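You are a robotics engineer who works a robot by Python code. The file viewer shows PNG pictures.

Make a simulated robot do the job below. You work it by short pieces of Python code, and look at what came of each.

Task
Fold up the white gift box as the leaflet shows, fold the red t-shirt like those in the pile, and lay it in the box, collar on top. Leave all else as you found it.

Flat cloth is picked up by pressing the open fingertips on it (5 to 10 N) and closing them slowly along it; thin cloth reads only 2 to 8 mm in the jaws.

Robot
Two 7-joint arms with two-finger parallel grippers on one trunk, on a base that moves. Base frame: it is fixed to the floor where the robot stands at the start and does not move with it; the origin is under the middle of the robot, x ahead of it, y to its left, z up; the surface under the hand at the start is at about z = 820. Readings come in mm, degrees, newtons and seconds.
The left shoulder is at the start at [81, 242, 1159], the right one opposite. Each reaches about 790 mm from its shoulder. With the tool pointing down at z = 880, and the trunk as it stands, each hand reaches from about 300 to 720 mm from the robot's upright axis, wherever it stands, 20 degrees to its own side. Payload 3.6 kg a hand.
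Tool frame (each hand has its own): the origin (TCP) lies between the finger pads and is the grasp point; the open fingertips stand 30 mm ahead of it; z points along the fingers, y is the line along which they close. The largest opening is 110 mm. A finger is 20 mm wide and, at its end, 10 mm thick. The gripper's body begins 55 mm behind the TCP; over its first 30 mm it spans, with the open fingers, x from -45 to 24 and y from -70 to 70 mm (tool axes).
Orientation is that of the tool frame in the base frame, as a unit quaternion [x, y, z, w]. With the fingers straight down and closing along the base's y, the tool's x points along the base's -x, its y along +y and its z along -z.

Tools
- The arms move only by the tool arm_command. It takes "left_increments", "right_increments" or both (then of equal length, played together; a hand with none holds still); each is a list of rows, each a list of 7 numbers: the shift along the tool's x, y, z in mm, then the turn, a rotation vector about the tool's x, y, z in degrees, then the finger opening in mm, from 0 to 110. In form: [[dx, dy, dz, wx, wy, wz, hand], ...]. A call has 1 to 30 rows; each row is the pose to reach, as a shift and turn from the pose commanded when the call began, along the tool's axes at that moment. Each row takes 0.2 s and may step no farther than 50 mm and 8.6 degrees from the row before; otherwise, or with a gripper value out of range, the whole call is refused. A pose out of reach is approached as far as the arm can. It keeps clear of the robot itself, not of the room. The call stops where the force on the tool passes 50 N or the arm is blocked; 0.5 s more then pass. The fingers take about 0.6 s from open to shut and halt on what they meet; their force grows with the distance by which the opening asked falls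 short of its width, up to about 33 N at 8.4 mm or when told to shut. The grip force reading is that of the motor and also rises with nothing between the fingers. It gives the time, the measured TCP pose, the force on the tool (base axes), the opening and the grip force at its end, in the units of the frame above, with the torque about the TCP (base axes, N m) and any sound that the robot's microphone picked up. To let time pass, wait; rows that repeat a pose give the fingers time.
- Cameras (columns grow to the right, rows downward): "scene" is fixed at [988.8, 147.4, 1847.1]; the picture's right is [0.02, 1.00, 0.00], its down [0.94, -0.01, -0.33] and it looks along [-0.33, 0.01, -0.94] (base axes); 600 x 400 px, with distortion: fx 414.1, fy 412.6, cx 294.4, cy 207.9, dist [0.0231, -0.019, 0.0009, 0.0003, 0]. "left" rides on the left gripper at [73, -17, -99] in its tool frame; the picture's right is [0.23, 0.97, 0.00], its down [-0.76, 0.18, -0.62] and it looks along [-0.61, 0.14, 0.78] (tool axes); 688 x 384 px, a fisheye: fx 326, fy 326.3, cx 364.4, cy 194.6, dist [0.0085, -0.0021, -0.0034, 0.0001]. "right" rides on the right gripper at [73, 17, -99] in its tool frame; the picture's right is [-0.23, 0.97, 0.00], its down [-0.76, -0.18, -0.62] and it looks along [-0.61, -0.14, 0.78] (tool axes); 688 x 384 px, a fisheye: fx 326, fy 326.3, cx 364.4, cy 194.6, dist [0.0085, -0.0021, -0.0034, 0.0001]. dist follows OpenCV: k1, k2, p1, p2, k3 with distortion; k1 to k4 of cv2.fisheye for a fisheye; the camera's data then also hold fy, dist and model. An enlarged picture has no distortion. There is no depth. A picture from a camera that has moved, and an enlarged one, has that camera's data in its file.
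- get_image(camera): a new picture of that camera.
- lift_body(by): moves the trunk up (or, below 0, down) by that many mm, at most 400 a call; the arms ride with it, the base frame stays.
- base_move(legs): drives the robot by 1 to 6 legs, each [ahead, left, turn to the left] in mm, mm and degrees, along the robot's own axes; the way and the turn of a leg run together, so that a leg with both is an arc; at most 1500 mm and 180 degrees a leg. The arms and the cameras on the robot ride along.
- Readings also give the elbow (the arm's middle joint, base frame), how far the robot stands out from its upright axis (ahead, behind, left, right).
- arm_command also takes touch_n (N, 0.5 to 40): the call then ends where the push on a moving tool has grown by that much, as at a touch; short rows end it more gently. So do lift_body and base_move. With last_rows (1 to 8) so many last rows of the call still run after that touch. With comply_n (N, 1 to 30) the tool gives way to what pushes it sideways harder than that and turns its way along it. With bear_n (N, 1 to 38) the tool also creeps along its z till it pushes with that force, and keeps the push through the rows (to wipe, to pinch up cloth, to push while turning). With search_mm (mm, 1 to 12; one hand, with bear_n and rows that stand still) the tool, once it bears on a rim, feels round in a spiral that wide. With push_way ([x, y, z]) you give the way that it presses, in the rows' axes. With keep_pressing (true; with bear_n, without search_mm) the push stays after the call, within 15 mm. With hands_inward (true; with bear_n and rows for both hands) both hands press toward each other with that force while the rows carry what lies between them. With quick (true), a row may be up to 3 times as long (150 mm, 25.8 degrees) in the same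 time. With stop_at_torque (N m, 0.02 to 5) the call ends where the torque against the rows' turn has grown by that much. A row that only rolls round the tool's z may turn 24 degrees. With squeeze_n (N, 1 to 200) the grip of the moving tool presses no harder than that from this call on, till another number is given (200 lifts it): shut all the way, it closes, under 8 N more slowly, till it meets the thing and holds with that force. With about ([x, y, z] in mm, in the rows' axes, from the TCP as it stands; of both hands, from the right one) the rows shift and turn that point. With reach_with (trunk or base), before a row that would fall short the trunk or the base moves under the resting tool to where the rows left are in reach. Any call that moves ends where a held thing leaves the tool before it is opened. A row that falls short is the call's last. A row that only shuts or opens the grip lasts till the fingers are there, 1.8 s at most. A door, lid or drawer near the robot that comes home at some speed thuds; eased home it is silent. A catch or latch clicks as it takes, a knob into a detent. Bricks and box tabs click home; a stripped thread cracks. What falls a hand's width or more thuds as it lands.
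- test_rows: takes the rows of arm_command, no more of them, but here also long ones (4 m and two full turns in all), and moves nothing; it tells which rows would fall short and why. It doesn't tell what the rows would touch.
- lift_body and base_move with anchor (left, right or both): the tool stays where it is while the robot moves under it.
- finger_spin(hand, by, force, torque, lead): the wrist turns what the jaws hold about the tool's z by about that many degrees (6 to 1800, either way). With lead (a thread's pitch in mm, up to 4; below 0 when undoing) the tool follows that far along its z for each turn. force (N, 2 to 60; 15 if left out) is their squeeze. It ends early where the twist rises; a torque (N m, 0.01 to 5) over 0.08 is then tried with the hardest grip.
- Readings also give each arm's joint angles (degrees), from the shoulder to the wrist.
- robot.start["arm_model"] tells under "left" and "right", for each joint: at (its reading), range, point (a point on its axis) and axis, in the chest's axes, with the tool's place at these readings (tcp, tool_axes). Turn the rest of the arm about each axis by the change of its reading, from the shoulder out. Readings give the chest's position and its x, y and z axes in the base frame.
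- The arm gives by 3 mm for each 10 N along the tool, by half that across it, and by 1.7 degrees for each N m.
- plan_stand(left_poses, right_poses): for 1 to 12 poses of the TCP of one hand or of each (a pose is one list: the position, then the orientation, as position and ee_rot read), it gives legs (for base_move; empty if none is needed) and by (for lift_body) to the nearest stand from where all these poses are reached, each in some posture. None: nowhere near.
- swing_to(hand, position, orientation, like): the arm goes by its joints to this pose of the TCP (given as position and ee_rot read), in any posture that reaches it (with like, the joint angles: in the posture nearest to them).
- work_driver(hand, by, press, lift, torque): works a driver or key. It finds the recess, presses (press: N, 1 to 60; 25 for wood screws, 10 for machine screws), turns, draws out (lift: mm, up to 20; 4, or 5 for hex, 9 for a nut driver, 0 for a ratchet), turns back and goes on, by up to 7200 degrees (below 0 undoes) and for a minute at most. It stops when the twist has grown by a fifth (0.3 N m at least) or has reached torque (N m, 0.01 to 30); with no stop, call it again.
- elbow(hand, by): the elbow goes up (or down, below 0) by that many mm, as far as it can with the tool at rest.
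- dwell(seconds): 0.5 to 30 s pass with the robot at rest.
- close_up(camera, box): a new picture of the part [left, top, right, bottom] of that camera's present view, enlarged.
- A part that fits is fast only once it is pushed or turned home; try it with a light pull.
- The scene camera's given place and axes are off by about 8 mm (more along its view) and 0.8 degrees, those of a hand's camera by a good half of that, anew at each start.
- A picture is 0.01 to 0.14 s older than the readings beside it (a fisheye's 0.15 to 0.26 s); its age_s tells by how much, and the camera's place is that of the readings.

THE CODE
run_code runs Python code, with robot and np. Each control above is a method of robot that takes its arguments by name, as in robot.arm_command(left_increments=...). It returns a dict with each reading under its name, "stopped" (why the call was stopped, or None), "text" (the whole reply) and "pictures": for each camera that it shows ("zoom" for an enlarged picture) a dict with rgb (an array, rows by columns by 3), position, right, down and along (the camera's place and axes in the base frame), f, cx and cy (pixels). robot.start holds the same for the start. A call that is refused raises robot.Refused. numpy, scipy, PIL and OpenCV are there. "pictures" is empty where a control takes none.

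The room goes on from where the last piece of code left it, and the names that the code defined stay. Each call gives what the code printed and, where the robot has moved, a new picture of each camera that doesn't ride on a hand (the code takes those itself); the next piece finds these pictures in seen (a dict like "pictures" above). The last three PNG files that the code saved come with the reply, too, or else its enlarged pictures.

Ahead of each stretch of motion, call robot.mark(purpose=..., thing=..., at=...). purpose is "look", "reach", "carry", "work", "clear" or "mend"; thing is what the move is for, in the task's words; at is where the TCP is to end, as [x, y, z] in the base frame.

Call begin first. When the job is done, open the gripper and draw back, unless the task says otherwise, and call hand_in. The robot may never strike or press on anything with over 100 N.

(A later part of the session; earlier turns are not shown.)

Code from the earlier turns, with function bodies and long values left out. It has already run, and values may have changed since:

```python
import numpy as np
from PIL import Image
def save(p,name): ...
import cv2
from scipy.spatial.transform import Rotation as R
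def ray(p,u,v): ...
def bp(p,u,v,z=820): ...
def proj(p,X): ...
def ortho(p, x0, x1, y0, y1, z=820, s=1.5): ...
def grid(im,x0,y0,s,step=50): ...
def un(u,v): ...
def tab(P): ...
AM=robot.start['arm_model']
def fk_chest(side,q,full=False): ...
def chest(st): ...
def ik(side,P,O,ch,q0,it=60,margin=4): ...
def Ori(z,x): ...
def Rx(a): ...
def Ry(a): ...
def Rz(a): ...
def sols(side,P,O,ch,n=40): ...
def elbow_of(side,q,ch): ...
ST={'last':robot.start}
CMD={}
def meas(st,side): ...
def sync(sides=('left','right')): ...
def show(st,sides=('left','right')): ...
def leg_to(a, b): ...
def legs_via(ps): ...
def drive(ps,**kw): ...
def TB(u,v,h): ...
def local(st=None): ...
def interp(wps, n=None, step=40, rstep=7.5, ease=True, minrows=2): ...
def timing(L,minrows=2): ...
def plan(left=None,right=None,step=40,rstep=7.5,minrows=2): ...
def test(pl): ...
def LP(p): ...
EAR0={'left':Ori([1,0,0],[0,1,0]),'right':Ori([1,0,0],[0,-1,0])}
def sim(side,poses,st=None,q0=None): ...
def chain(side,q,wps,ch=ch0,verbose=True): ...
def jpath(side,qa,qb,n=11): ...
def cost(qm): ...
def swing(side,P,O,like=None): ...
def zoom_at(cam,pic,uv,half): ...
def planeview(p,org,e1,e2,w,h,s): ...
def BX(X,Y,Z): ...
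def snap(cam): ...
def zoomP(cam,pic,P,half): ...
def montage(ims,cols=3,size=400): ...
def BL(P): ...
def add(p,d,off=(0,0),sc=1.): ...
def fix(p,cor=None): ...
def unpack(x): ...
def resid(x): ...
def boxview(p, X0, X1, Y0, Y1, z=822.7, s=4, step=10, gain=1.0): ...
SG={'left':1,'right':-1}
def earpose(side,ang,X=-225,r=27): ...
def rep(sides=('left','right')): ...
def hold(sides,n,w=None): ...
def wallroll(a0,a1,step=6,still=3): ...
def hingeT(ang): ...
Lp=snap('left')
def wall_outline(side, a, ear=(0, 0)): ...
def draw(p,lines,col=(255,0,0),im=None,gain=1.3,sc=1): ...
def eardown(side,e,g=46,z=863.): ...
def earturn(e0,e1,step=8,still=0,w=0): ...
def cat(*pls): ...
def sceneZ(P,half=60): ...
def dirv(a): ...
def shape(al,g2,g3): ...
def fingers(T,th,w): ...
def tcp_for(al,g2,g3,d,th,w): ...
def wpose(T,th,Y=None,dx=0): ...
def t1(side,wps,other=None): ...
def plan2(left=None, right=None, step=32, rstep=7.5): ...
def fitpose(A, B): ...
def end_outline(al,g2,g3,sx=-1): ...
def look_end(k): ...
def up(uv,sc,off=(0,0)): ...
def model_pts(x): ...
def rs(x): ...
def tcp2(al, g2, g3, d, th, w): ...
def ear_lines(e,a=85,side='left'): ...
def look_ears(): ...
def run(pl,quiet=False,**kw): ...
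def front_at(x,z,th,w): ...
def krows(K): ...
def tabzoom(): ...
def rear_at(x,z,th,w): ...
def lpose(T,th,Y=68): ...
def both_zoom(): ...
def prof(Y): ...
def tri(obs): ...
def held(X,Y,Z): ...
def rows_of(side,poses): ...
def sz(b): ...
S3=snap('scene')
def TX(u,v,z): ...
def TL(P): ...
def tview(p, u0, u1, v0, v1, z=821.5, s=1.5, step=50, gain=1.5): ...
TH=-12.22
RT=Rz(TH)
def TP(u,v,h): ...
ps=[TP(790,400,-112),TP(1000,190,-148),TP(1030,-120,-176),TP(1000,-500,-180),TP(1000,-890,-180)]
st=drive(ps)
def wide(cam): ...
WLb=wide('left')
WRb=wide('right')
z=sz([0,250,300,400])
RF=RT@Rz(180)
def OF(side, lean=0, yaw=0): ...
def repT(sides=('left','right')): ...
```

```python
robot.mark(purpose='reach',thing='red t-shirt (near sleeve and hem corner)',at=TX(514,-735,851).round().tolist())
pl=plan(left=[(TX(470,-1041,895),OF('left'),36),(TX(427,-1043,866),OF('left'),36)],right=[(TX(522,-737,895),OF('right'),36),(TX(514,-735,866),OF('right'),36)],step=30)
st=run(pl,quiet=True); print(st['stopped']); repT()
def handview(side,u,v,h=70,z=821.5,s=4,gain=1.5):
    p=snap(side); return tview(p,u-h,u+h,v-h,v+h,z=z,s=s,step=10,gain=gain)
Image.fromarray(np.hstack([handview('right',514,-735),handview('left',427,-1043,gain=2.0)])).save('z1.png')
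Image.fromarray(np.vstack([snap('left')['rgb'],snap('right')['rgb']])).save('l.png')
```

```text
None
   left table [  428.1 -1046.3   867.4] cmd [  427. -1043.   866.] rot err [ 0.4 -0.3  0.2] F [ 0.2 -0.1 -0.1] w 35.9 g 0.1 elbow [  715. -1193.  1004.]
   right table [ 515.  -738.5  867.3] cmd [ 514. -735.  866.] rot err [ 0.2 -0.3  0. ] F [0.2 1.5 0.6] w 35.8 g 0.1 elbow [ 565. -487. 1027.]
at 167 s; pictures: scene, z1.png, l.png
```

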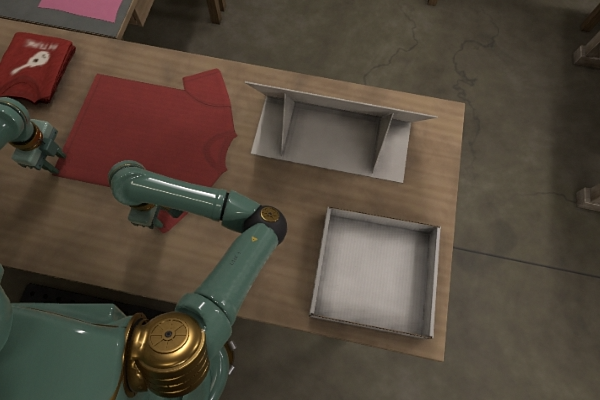

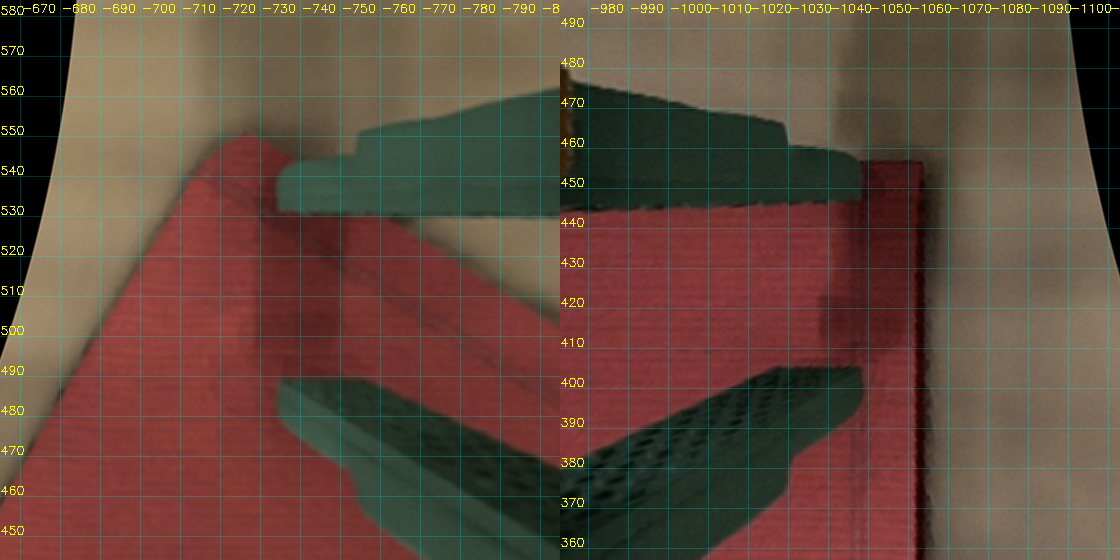

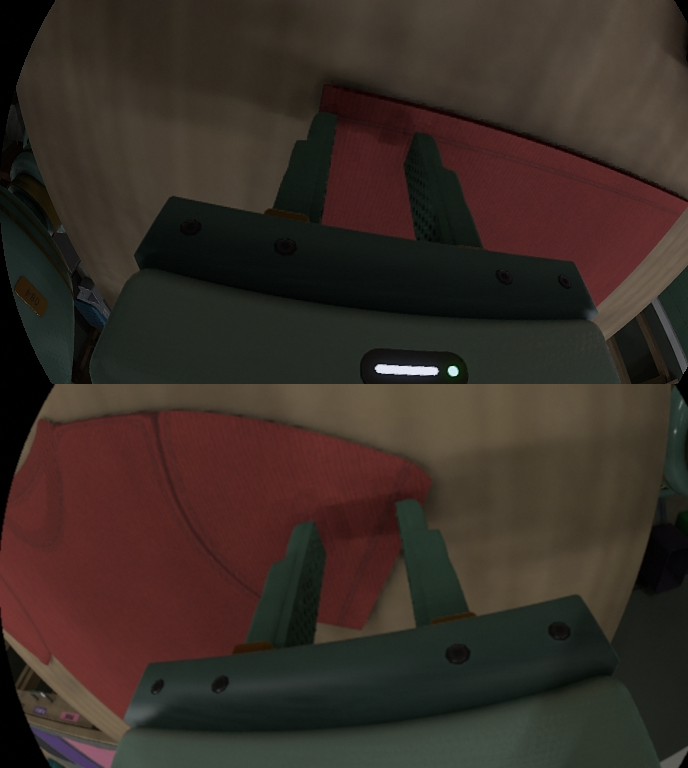

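```python
sync()
G={'left':(430,-1046),'right':(516,-734)}
st=run({s:[(TX(*G[s],z),OF(s),36) for z in (860,855,853,851.5,850)] for s in SG},touch_n=3,quiet=True); print(st['stopped']); repT()
robot.mark(purpose='work',thing='red t-shirt (pinch up)',at=TX(516,-734,851).round().tolist())
ws=[36,36,36,32,28,24,20,16,12,8,4,0,0,0]
st=run({s:[(CMD[s][0],CMD[s][1],w) for w in ws] for s in SG},bear_n=7); repT()
def gripzoom(h=45,gain=1.7):
    ims=[]
    for s in SG:
        p=snap(s); P,O=p['pose']; ims.append(draw(zoomP(s,p,P+O@np.array([0,0,25.]),h),[],gain=gain))
    Image.fromarray(np.hstack(ims)).save('z1.png')
gripzoom(70)
```

```text
resync left err 3.5 0.1
  resync right err 5.4 0.3
stopped in row 5 (left hand): the force on the tool changed by as much as was asked; the commanded pose now lies on the row's line, as far along as the tool got
   left table [  429.1 -1046.5   853.3] cmd [  429.1 -1046.5   853.3] rot err [0. 0. 0.] F [-0.2  0.4  2.3] w 35.9 g 0.7 elbow [  724. -1195.   994.]
   right table [ 515.2 -732.8  855.2] cmd [ 515.2 -732.8  855.2] rot err [0. 0. 0.] F [ 0.1 -0.1  0.2] w 35.8 g 0.1 elbow [ 572. -478. 1023.]
  resync left err 0.4 0.3
  resync right err 3.1 0.5
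t 176.6 stopped: None | base [1102.3, -318.2, 179.9]
  left [518.9, -459.4, 853.0] F [0.2, 0.5, 6.8] T [0.03, 0.0, -0.03] w 5.1 g 7.7 q [63, 24, -51, 80, 97, -125, -18]
  right [668.6, -169.6, 852.4] F [0.8, 0.6, 7.3] T [-0.06, -0.06, 0.02] w 3.6 g 32.0 q [68, 32, -74, 115, 107, -125, 43]
  >> left joints allow a turn about the tool's z of: [150.0, -190.0]
  >> right joints allow a turn about the tool's z of: [140.0, -220.0]
  >> stops so far: 1
   left table [  429.2 -1046.7   853. ] cmd [  429.2 -1046.7   853. ] rot err [0. 0. 0.] F [0.4 0.8 6.8] w 5.1 g 7.7 elbow [  722. -1189.   994.]
   right table [ 514.2 -731.8  852.4] cmd [ 514.2 -731.8  852.4] rot err [ 0. -0.  0.] F [0.4 0.1 6.8] w 3.6 g 32.0 elbow [ 575. -478. 1016.]
at 177 s; pictures: scene, z1.png
```

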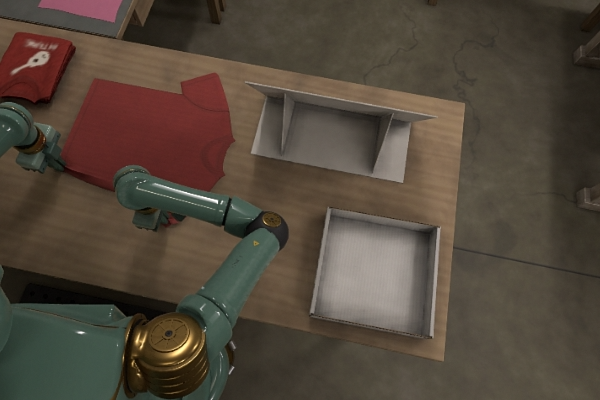

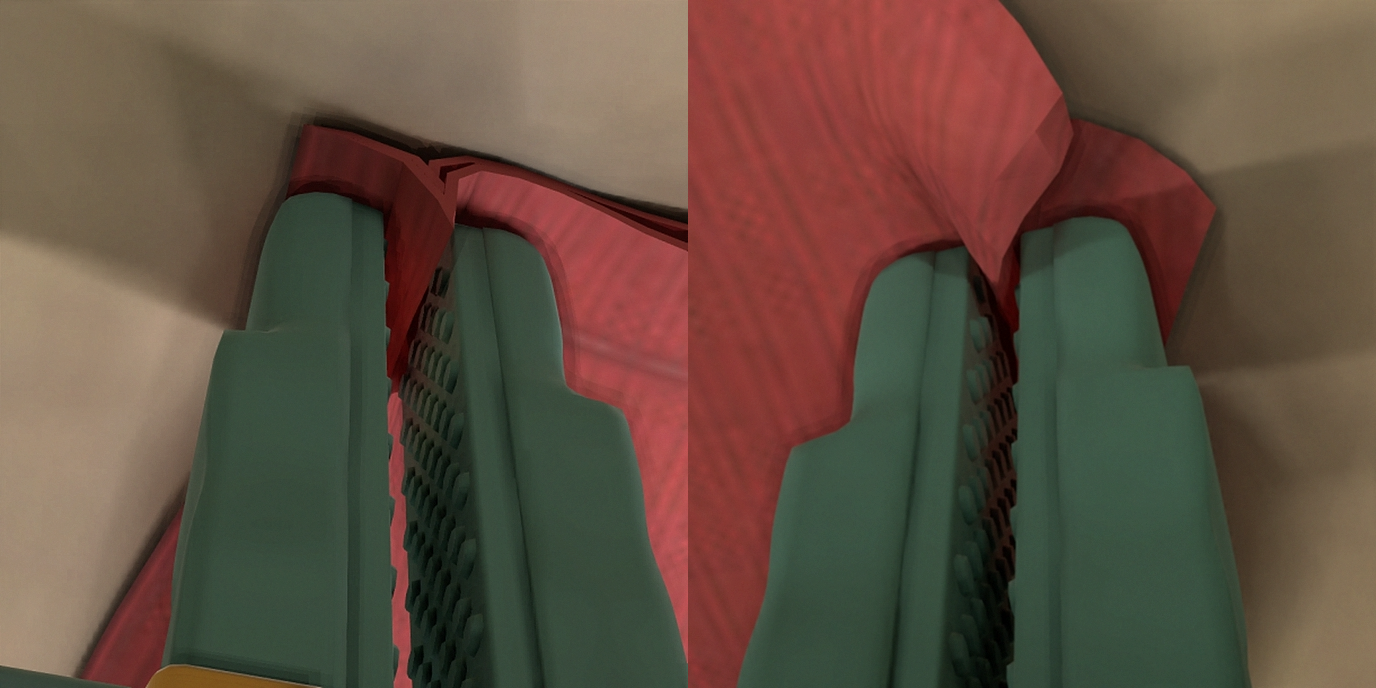

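```python
rows={s:[(CMD[s][0]+[0,0,dz],CMD[s][1],0) for dz in (0,0,3,8,13,14,14)] for s in SG}
st=run(rows,squeeze_n=200); sync(); repT(); gripzoom(90)
```

```text
t 178.9 stopped: None | base [1102.3, -318.2, 179.9]
  left [518.9, -457.5, 862.2] F [-0.5, -0.1, 0.5] T [-0.01, 0.01, -0.03] w 5.1 g 7.0 q [64, 24, -51, 81, 99, -127, -16]
  right [668.6, -170.0, 861.8] F [-0.2, -0.6, 0.3] T [0.0, -0.01, -0.01] w 3.6 g 33.0 q [70, 32, -75, 116, 109, -126, 44]
  >> left joints allow a turn about the tool's z of: [150.0, -190.0]
  >> right joints allow a turn about the tool's z of: [140.0, -220.0]
  >> stops so far: 1
   left table [  428.8 -1044.9   862.2] cmd [  428.8 -1044.9   862.2] rot err [0. 0. 0.] F [-0.5 -0.2  0.5] w 5.1 g 7.0 elbow [  720. -1195.   998.]
   right table [ 514.3 -732.2  861.8] cmd [ 514.3 -732.2  861.8] rot err [0. 0. 0.] F [-0.1 -0.6  0.3] w 3.6 g 33.0 elbow [ 568. -477. 1025.]
at 179 s; pictures: scene, z1.png
```

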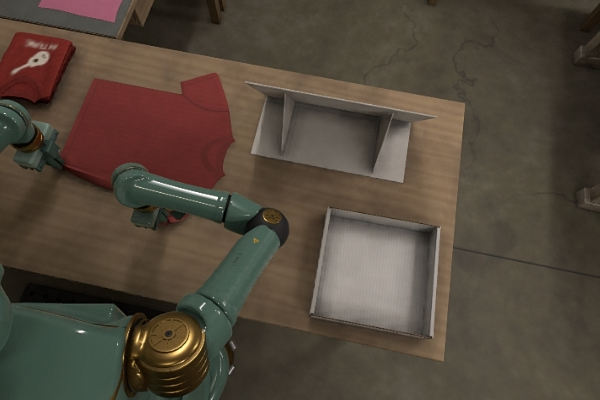

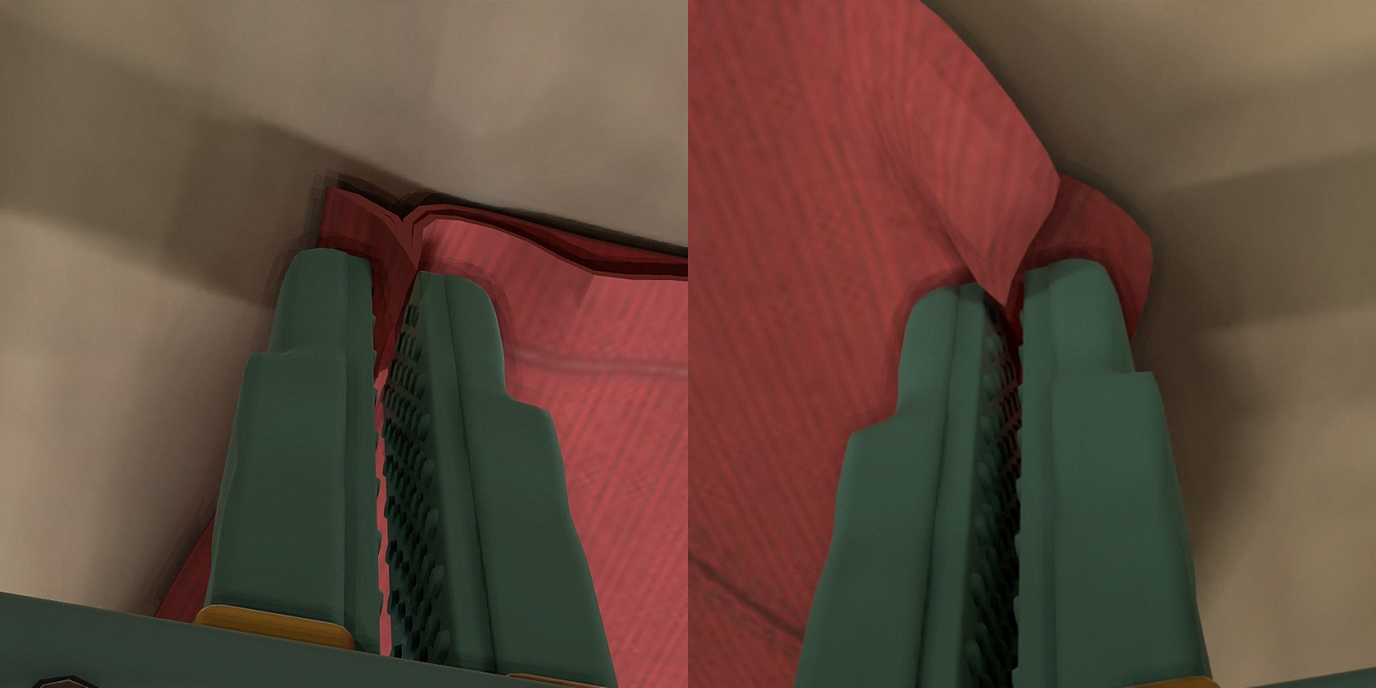

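```python
def tip(side,u,v,z,lean=0,w=0,O=None):
    O=OF(side,lean) if O is None else O
    return (TX(u,v,z)-30*O[:,2],O,w)
def tips():
    out={}
    for s in SG:
        P,O=meas(ST['last'],s); out[s]=TL(P+30*O[:,2])
    return out
T0=tips(); print(T0)
robot.mark(purpose='work',thing='red t-shirt (draw it near)',at=TX(845,-735,862).round().tolist())
pl=plan(left=[tip('left',T0['left'][0]+190,T0['left'][1]-6,833,0)],right=[tip('right',T0['right'][0]+190,T0['right'][1]-6,833,20)],step=16); r=test(pl)
if 'every row' in r['text']:
    st=run(pl,quiet=True); print(st['stopped']); repT(); print(tips())
def shirtview(u0=150,u1=850,v0=-1200,v1=-500,z=823,name='z3.png'):
    sp=snap('scene'); uv=proj(fix(sp),np.array([TX(a,b,z) for a in (u0,u1) for b in (v0,v1)])); lo=np.maximum(uv.min(0),0); hi=np.minimum(uv.max(0),[600,400])
    zz=sz([int(lo[0]),int(lo[1]),int(hi[0]),int(hi[1])]); im=tview(zz,u0,u1,v0,v1,z=z,s=1000/max(u1-u0,v1-v0),step=50,gain=1.5); Image.fromarray(im).save(name); return zz
shirtview(); Image.fromarray(np.vstack([snap('left')['rgb'],snap('right')['rgb']])).save('l.png')
```

```text
{'left': array([  428.78857178, -1044.84413326,   832.20006002]), 'right': array([ 514.07389437, -732.19032008,  831.80078048])}
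13 rows: every row is in reach
None
   left table [  620.5 -1051.6   862.3] cmd [  618.8 -1050.8   863. ] rot err [-0.3 -0.  -0.1] F [-0.6  0.5 -0.1] w 5.1 g 7.0 elbow [  845. -1294.  1002.]
   right table [ 692.9 -737.7  861.9] cmd [ 693.8 -738.2  861.2] rot err [-0.4 -0.1 -0.2] F [-0.1 -0.4  0.9] w 3.5 g 33.1 elbow [ 582. -495.  998.]
{'left': array([  620.51053755, -1051.73466247,   832.30048001]), 'right': array([ 703.22135494, -737.93981633,  833.73054836])}
at 183 s; pictures: scene, z3.png, l.png
```

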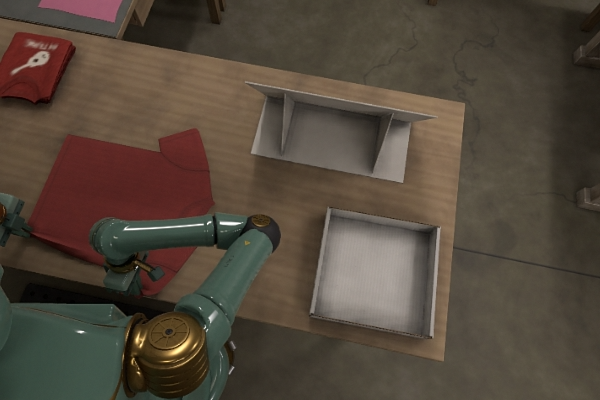

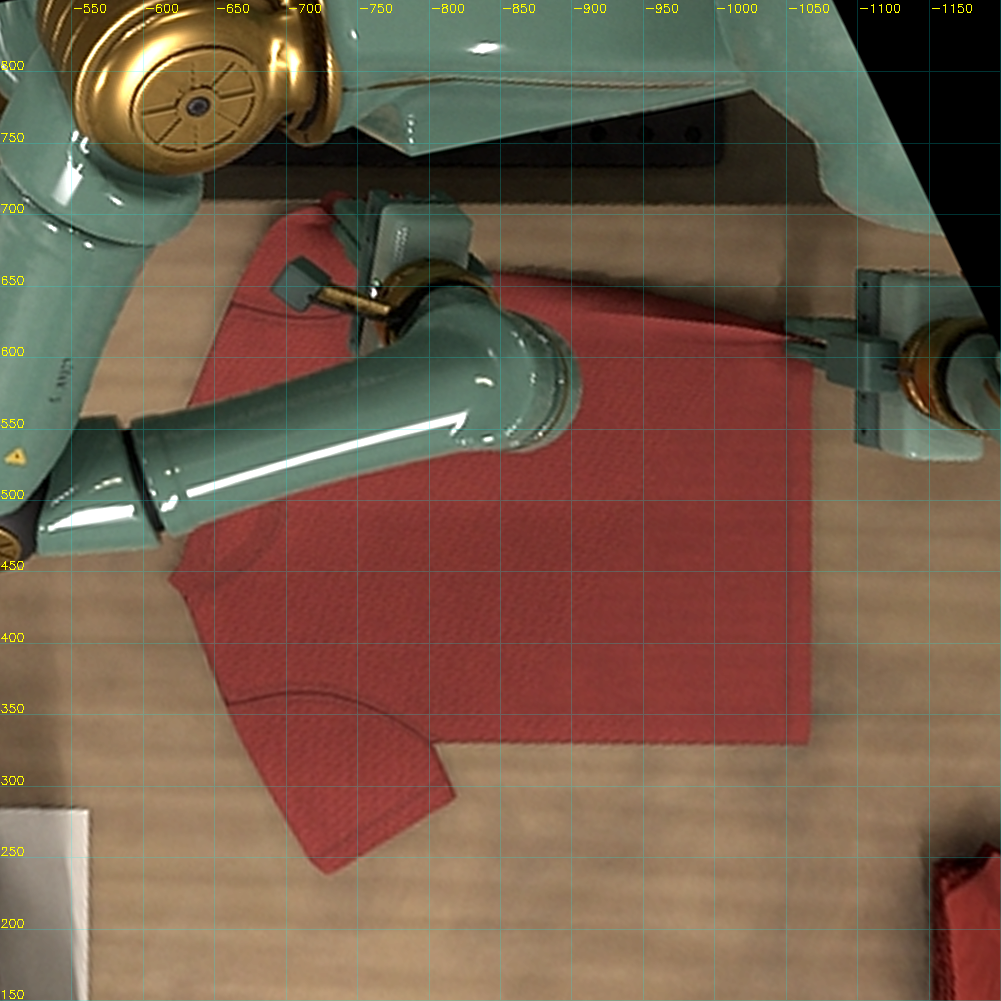

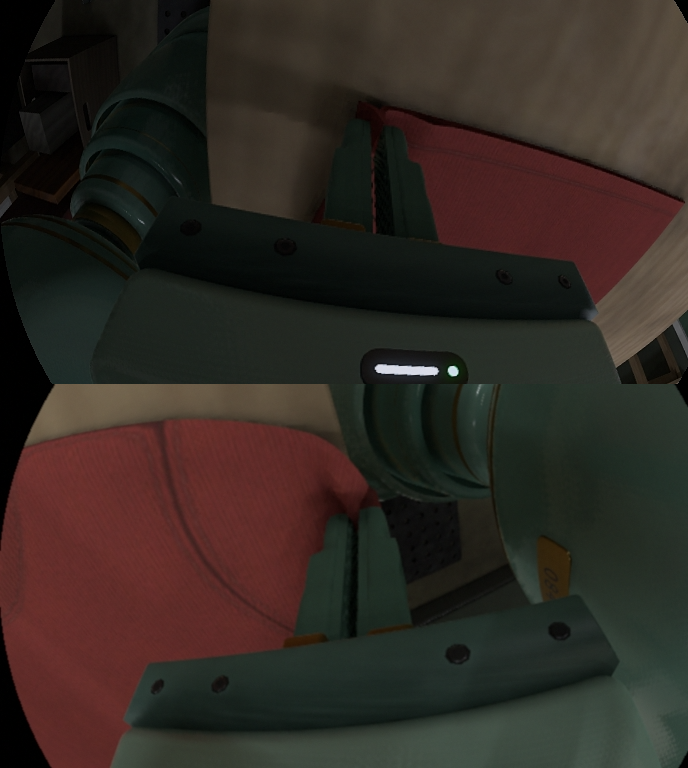

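```python
b0=TL(local()[0]); h0=ST['last']['robot x, y, heading'][2]
P=TX(b0[0]+143,b0[1]+10,0); st=drive([(P[0],P[1],h0)]); print(TL(local()[0]),st['chest axes']); repT(); print(tips())
shirtview(250,950); Image.fromarray(np.vstack([snap('left')['rgb'],snap('right')['rgb']])).save('l.png')
```

```text
[[-141.9121295393068, 20.24716003836142, 0.0]]
t 184.6 stopped: None | base [1246.1, -339.4, 179.3]
  left [843.7, -524.5, 862.8] F [-0.4, -0.1, 0.3] T [0.04, -0.01, 0.01] w 5.1 g 6.9 q [50, 50, -54, 125, 105, -123, 3]
  right [984.1, -232.8, 861.0] F [0.3, -0.4, 0.2] T [-0.04, 0.01, -0.05] w 3.5 g 33.0 q [66, 29, -83, 130, 119, -118, 62]
  >> stops so far: 1
[1114.56069566 -775.53420366    0.        ] [[-0.9838, 0.0025, -0.1794], [-0.009, -0.9993, 0.0354], [-0.1792, 0.0364, 0.9831]]
   left table [  760.5 -1041.6   862.8] cmd [  760.5 -1041.6   862.8] rot err [-0.  0.  0.] F [-0.4 -0.2  0.3] w 5.1 g 6.9 elbow [  977. -1279.  1002.]
   right table [ 835.9 -726.8  861. ] cmd [ 835.9 -726.8  861. ] rot err [ 0.  0. -0.] F [ 0.4 -0.3  0.2] w 3.5 g 33.0 elbow [ 722. -477. 1001.]
{'left': array([  760.42866183, -1041.74558779,   832.80029992]), 'right': array([ 845.99005802, -726.89892494,  832.73594787])}
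at 187 s; pictures: scene, z3.png, l.png
```

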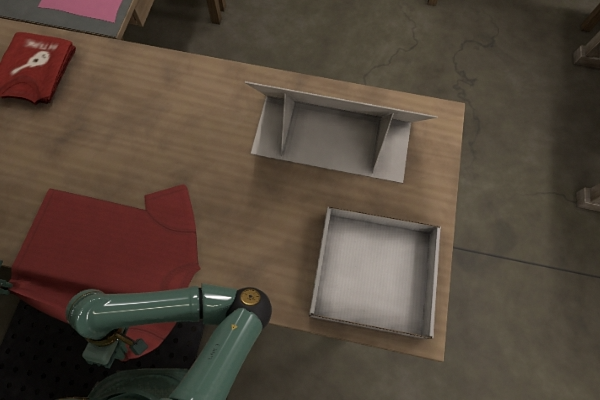

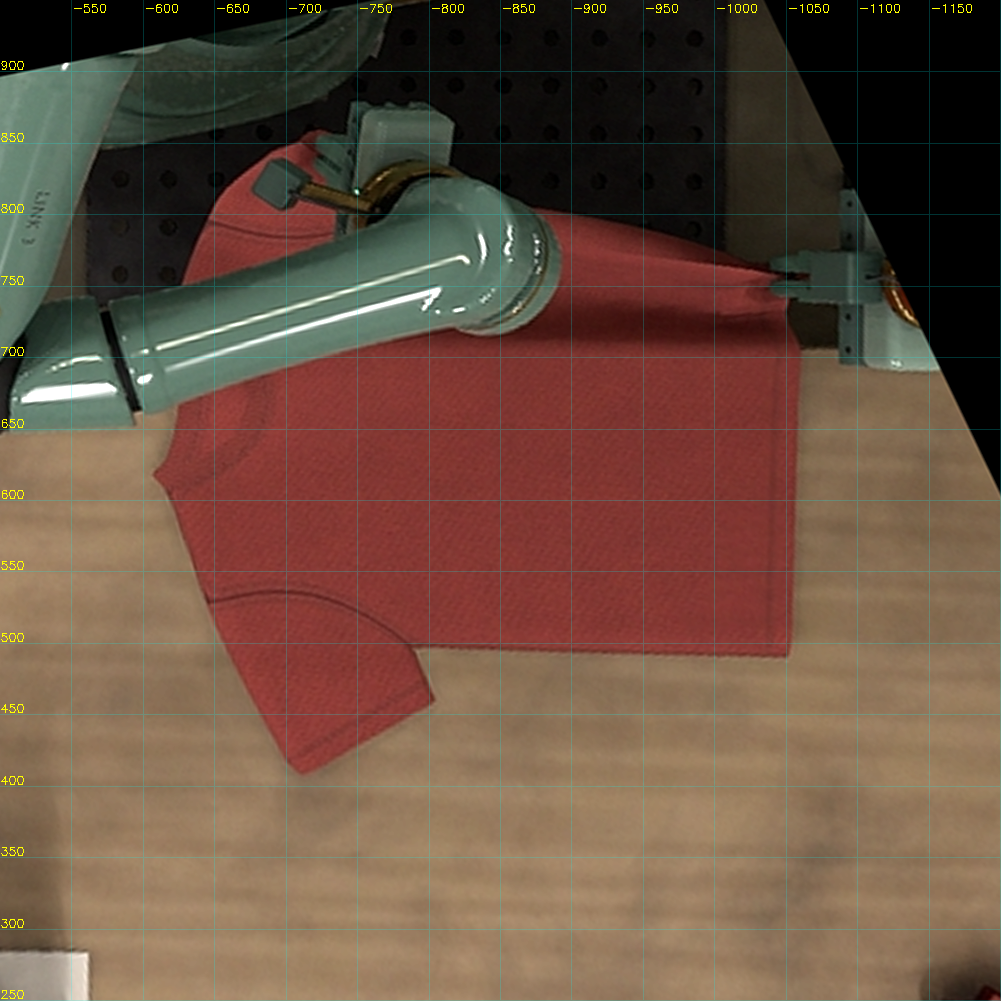

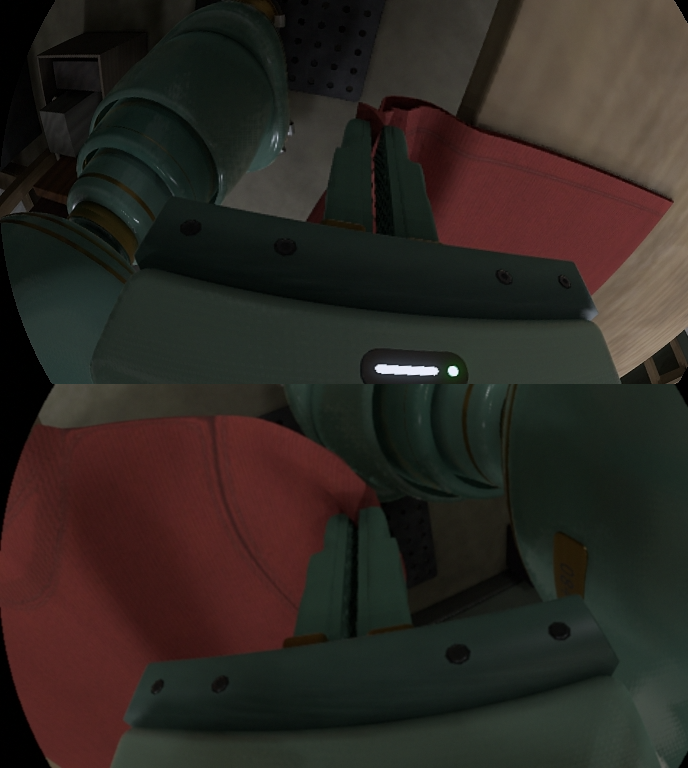

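```python
zz=shirtview(300,1000,-1250,-550)
ims=[np.clip(snap(s)['rgb']*1.5,0,255).astype(np.uint8) for s in ('left','right')]
Image.fromarray(cv2.resize(np.vstack(ims),None,fx=1.5,fy=1.5,interpolation=cv2.INTER_CUBIC)).save('z1.png')
sp=snap('scene'); Image.fromarray(cv2.resize(sp['rgb'],None,fx=2,fy=2,interpolation=cv2.INTER_CUBIC)).save('z2.png')
repT(); print(tips()); print(ST['last']['text'])
```

```text
left table [  760.5 -1041.6   862.8] cmd [  760.5 -1041.6   862.8] rot err [-0.  0.  0.] F [-0.4 -0.2  0.3] w 5.1 g 6.9 elbow [  977. -1279.  1002.]
   right table [ 835.9 -726.8  861. ] cmd [ 835.9 -726.8  861. ] rot err [ 0.  0. -0.] F [ 0.4 -0.3  0.2] w 3.5 g 33.0 elbow [ 722. -477. 1001.]
{'left': array([  760.42866183, -1041.74558779,   832.80029992]), 'right': array([ 845.99005802, -726.89892494,  832.73594787])}
t: 184.6
left_position: [843.7, -524.5, 862.8]
left_ee_rot: [-0.626, 0.78, -0.001, -0.002]
left_contact_force: [-0.4, -0.1, 0.3]
left_wrist_torque: [0.04, -0.01, 0.01]
left_width: 5.1
left_grasp_force: 6.9
left_joint angles: [49.6, 50.1, -54.3, 125.0, 104.9, -123.3, 3.0]
left_elbow: [1004.8, -802.5, 1001.8]
right_position: [984.1, -232.8, 861.0]
right_ee_rot: [0.769, 0.616, 0.106, 0.133]
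right_contact_force: [0.3, -0.4, 0.2]
right_wrist_torque: [-0.04, 0.01, -0.05]
right_width: 3.5
right_grasp_force: 33.0
right_joint angles: [66.3, 28.8, -83.0, 130.0, 119.4, -118.2, 61.6]
right_elbow: [925.7, 35.8, 1000.7]
trunk travel left (down, up): [-273.0, 490.0]
robot x, y, heading: [1246.1, -339.4, 179.3]
stands out: [458.0, 288.0, 503.0, 464.0]
chest position: [1174.2, -295.4, 1166.4]
chest axes: [[-0.9838, 0.0025, -0.1794], [-0.009, -0.9993, 0.0354], [-0.1792, 0.0364, 0.9831]]
stops so far: 1
at 193 s; pictures: z3.png, z1.png, z2.png
```

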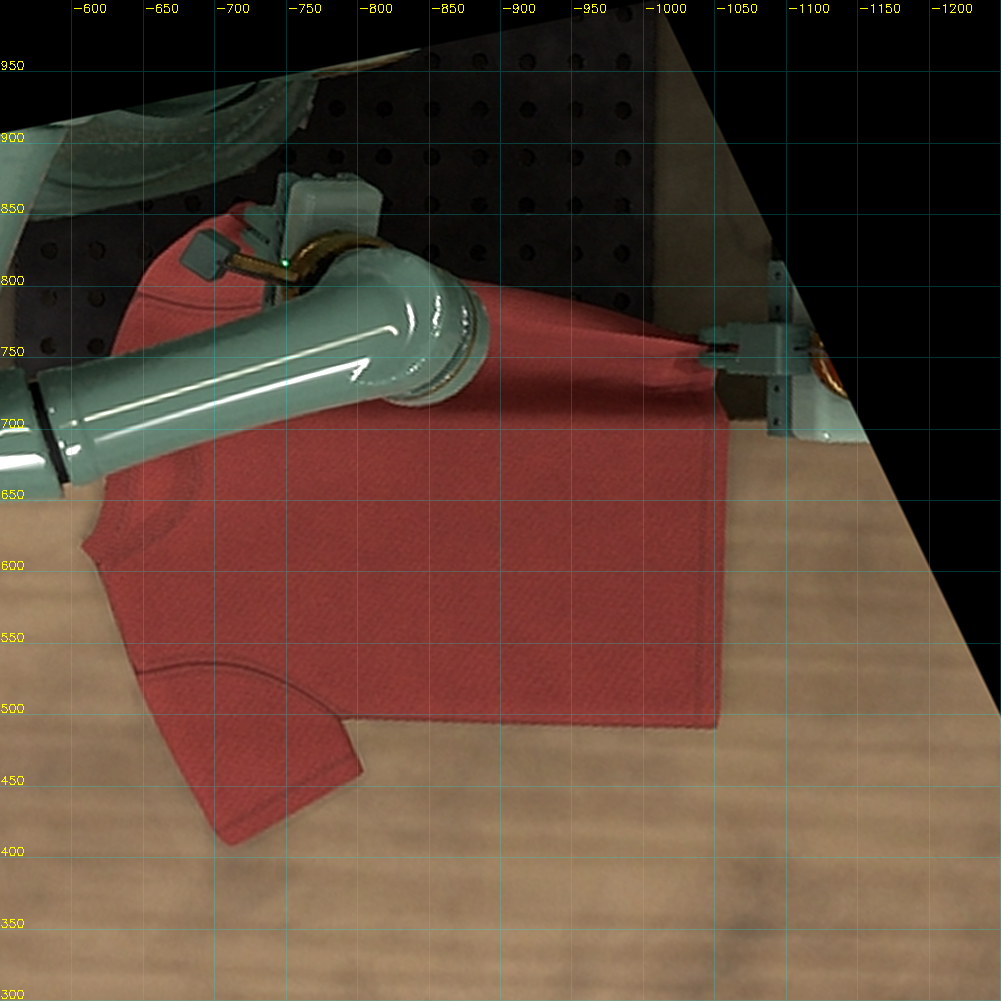

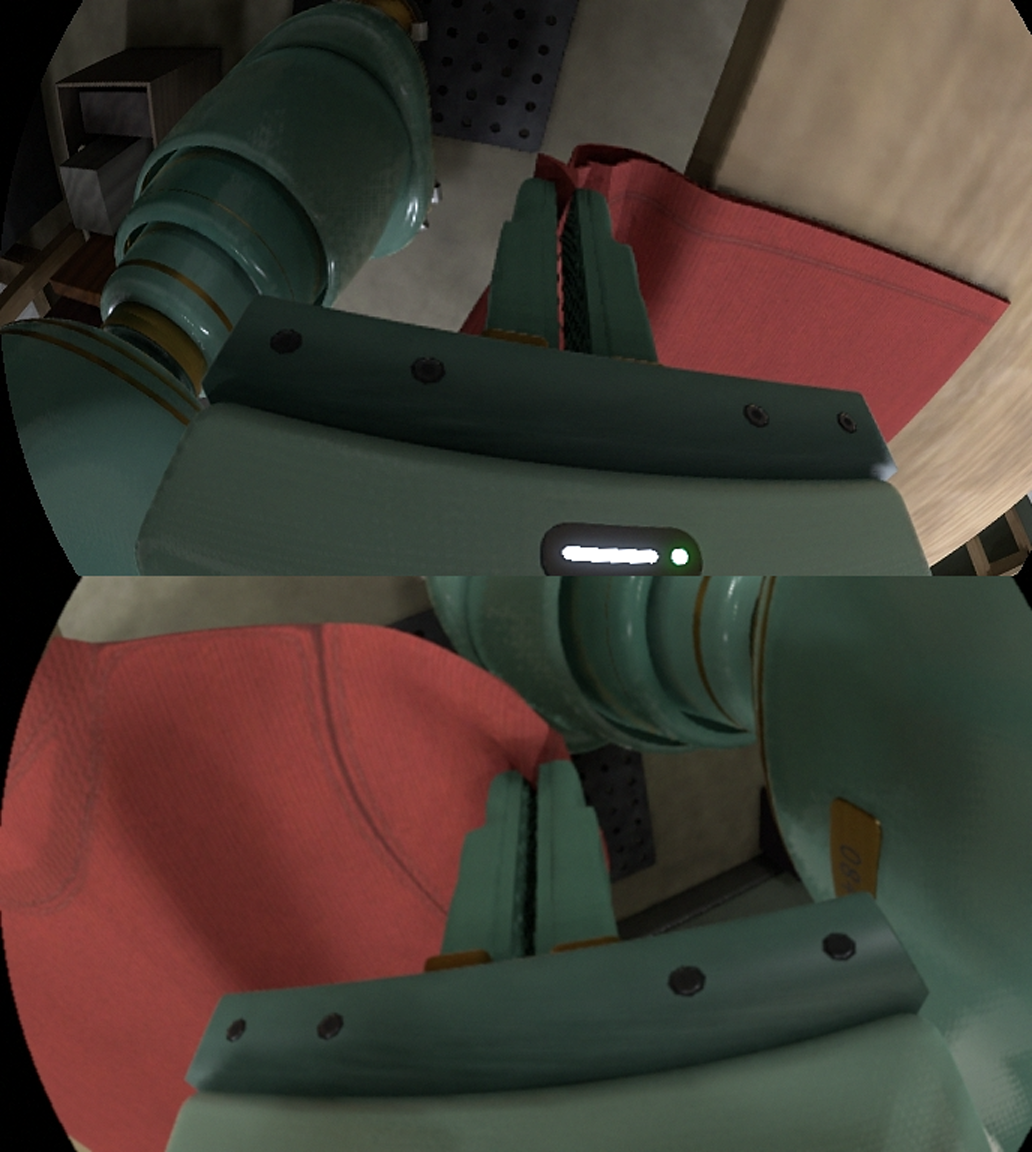

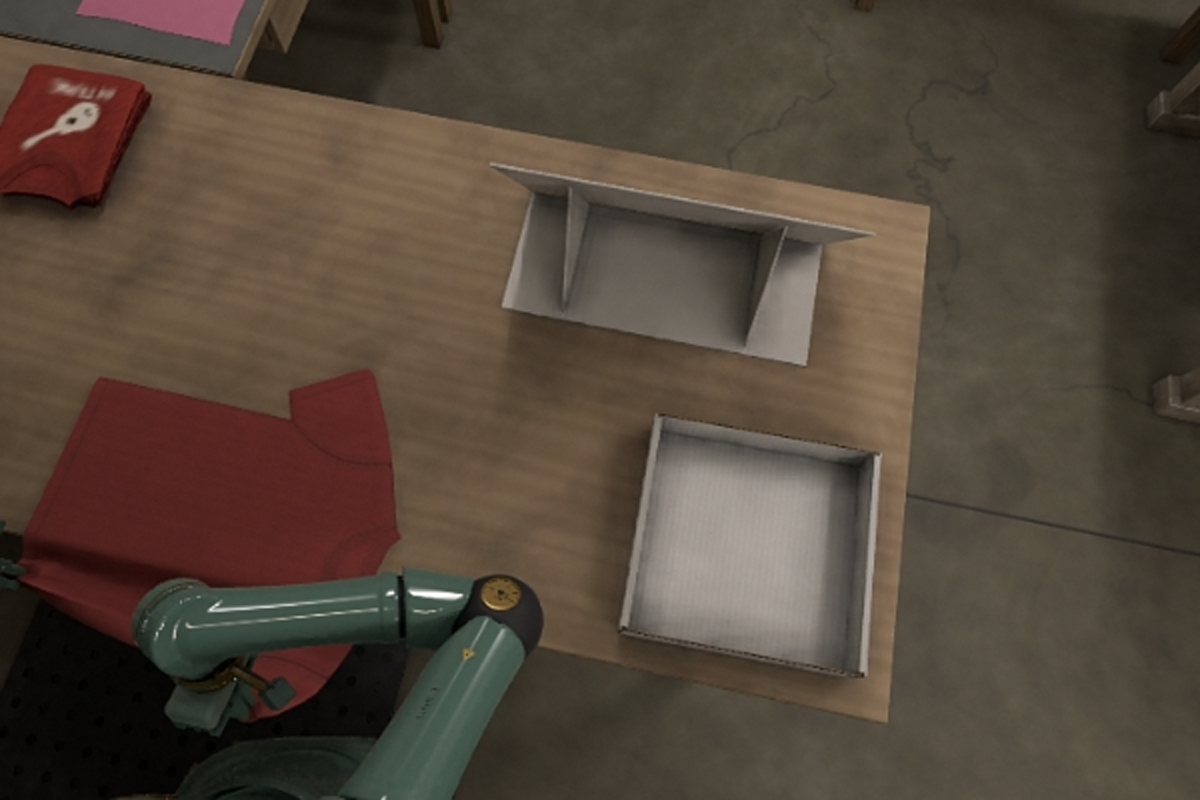

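```python
z1=sceneZ(TX(155,-1245,850),45); im1=tview(z1,20,300,-1385,-1105,z=855,s=2.5,step=0,gain=2.0)
z2=sceneZ(TX(600,-660,822),50); im2=tview(z2,460,740,-830,-550,z=823,s=2.5,step=0,gain=2.0)
Image.fromarray(np.hstack([im1,np.rot90(im2,-1)])).save('z1.png')
w=wide('right'); Image.fromarray(np.clip(w['rgb']*1.5,0,255).astype(np.uint8)).save('z2.png')
p=snap('left'); z=robot.close_up(camera='left',box=[330,60,560,220])['pictures']['zoom']; Image.fromarray(np.clip(z['rgb']*1.8,0,255).astype(np.uint8)).save('z3.png')
print(TL(np.array([988.8,147.4,1847.1])))
```

```text
[ 760.05158915 -354.2257378  1847.1       ]
at 198 s; pictures: z1.png, z2.png, z3.png
```

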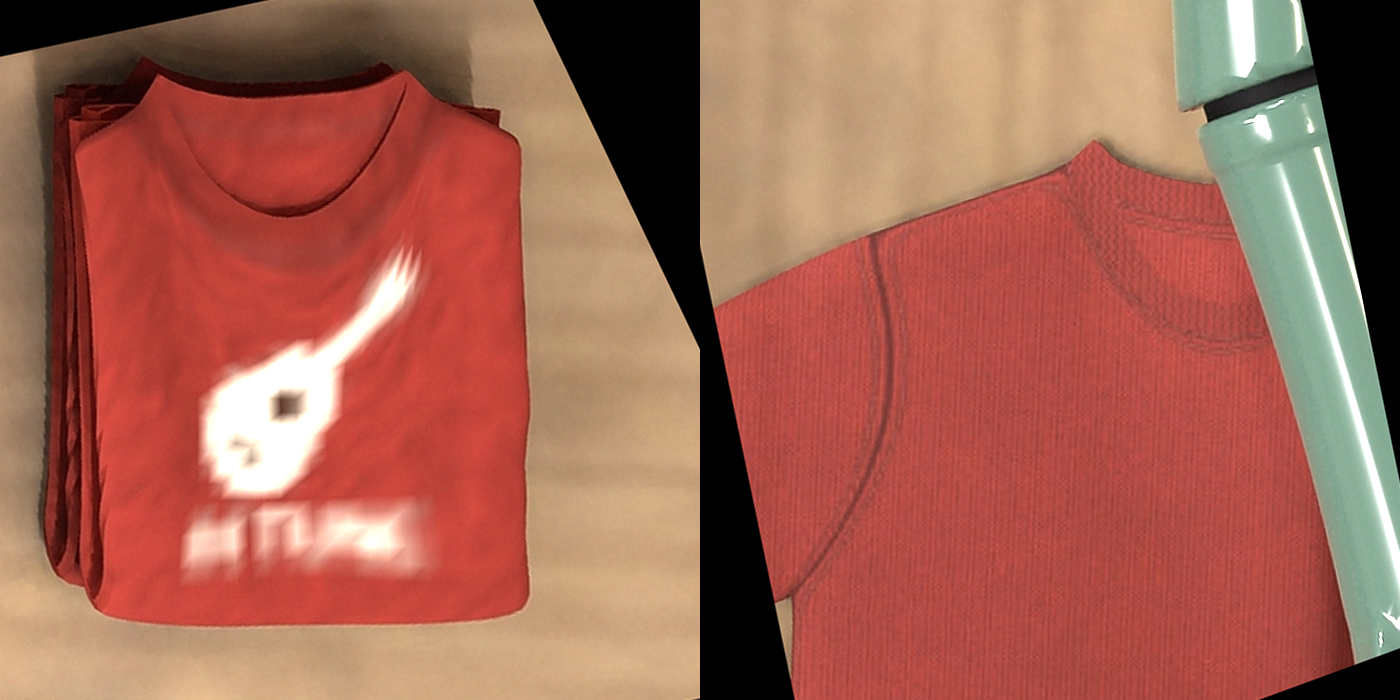

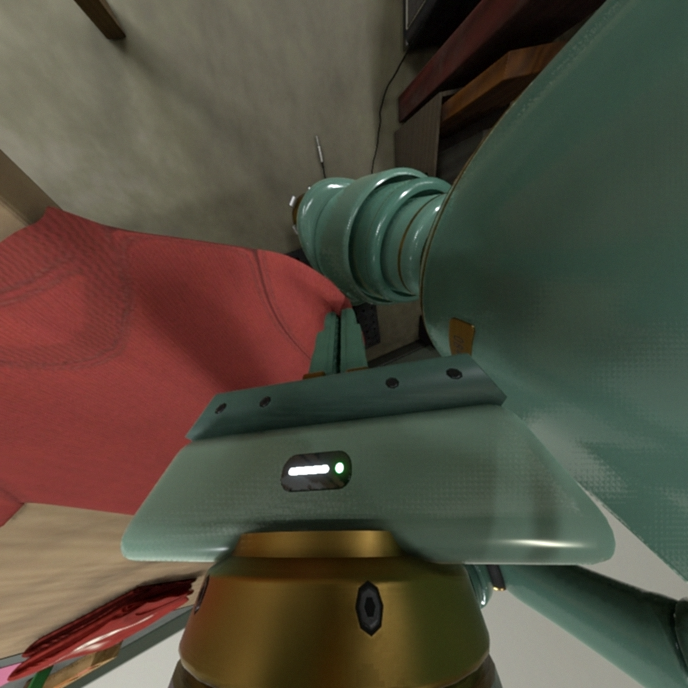

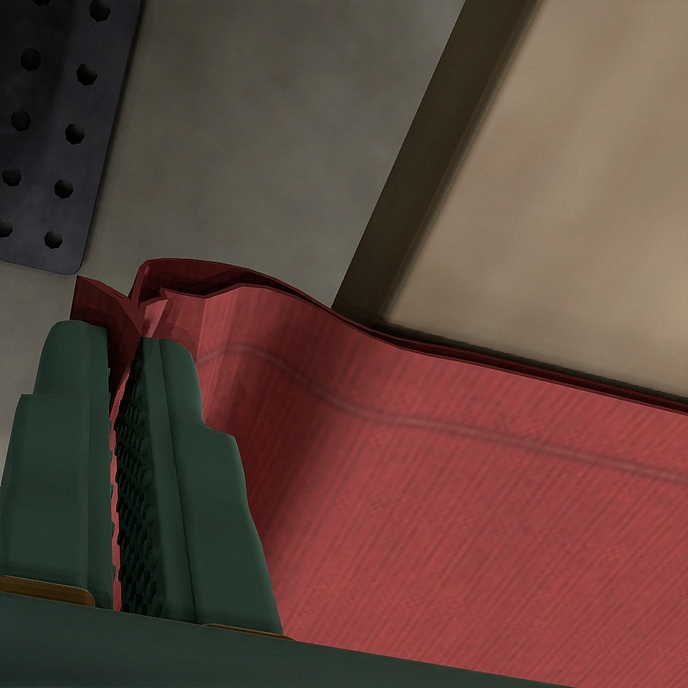

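```python
z=robot.close_up(camera='right',box=[0,20,120,140])['pictures']['zoom']; a=np.clip(z['rgb']*2.0,0,255).astype(np.uint8)
z=robot.close_up(camera='right',box=[0,100,140,240])['pictures']['zoom']; b=np.clip(z['rgb']*2.0,0,255).astype(np.uint8)
Image.fromarray(np.hstack([a,b])).save('z1.png')
p=snap('right'); Image.fromarray(draw(p,[],gain=1.8,sc=2)).save('z2.png')
print(proj(fix(p),np.array([TX(675,-622,822),TX(623,-607,822),TX(725,-607,815)])))
```

```text
[[-18.25396826 108.27126278]
 [-62.29859001 134.27011146]
 [ 33.83604092  23.08382078]]
at 201 s; pictures: z1.png, z2.png
```

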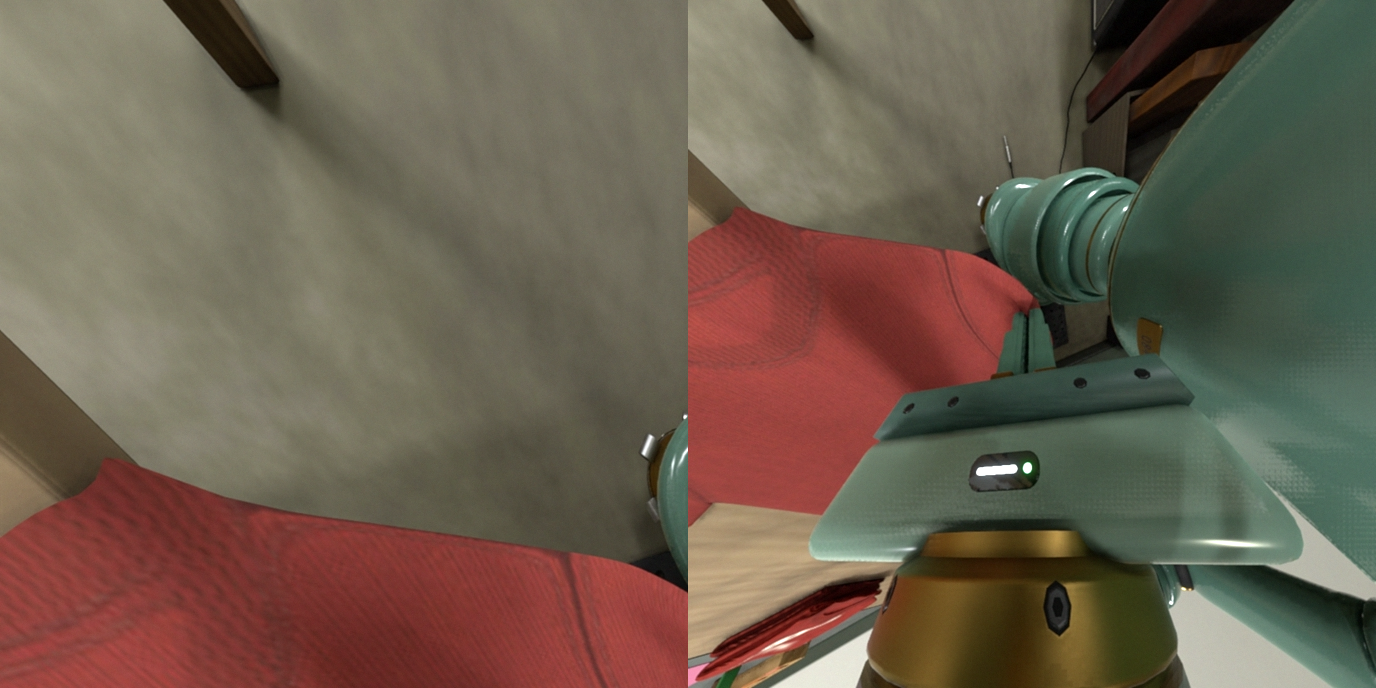

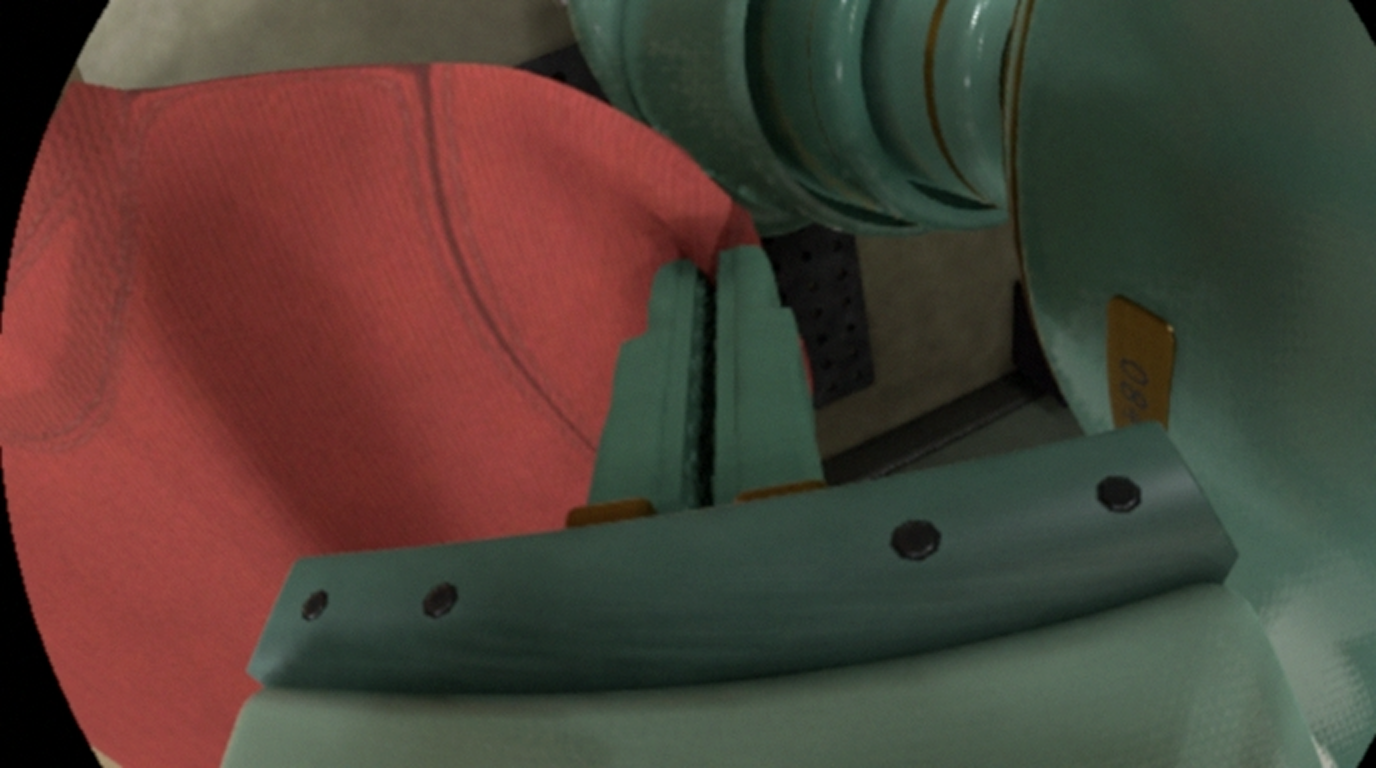

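```python
Lw=[tip('left',742,-1041.5,850,0),tip('left',712,-1041,876,0),tip('left',685,-1040,888,0),tip('left',662,-1039.5,888,0)]
Rw=[tip('right',800,-726,882,14),tip('right',738,-724.5,935,5),tip('right',672,-722.5,962,-5),tip('right',612,-720,962,-12)]
pl=plan(left=Lw,right=Rw,step=24); test(pl)
print(t1('left',Lw+[tip('left',700,-1040,836,25)],Rw+[tip('right',630,-720,836,25)]))
print(AM['left']['range'])
```

```text
13 rows: every row is in reach
every row is in reach
[[-66.0, 170.0], [-23.0, 147.0], [-147.0, 147.0], [2.0, 144.0], [-164.0, 164.0], [-164.0, 164.0], [-172.0, 172.0]]
at 203 s; pictures: scene
```

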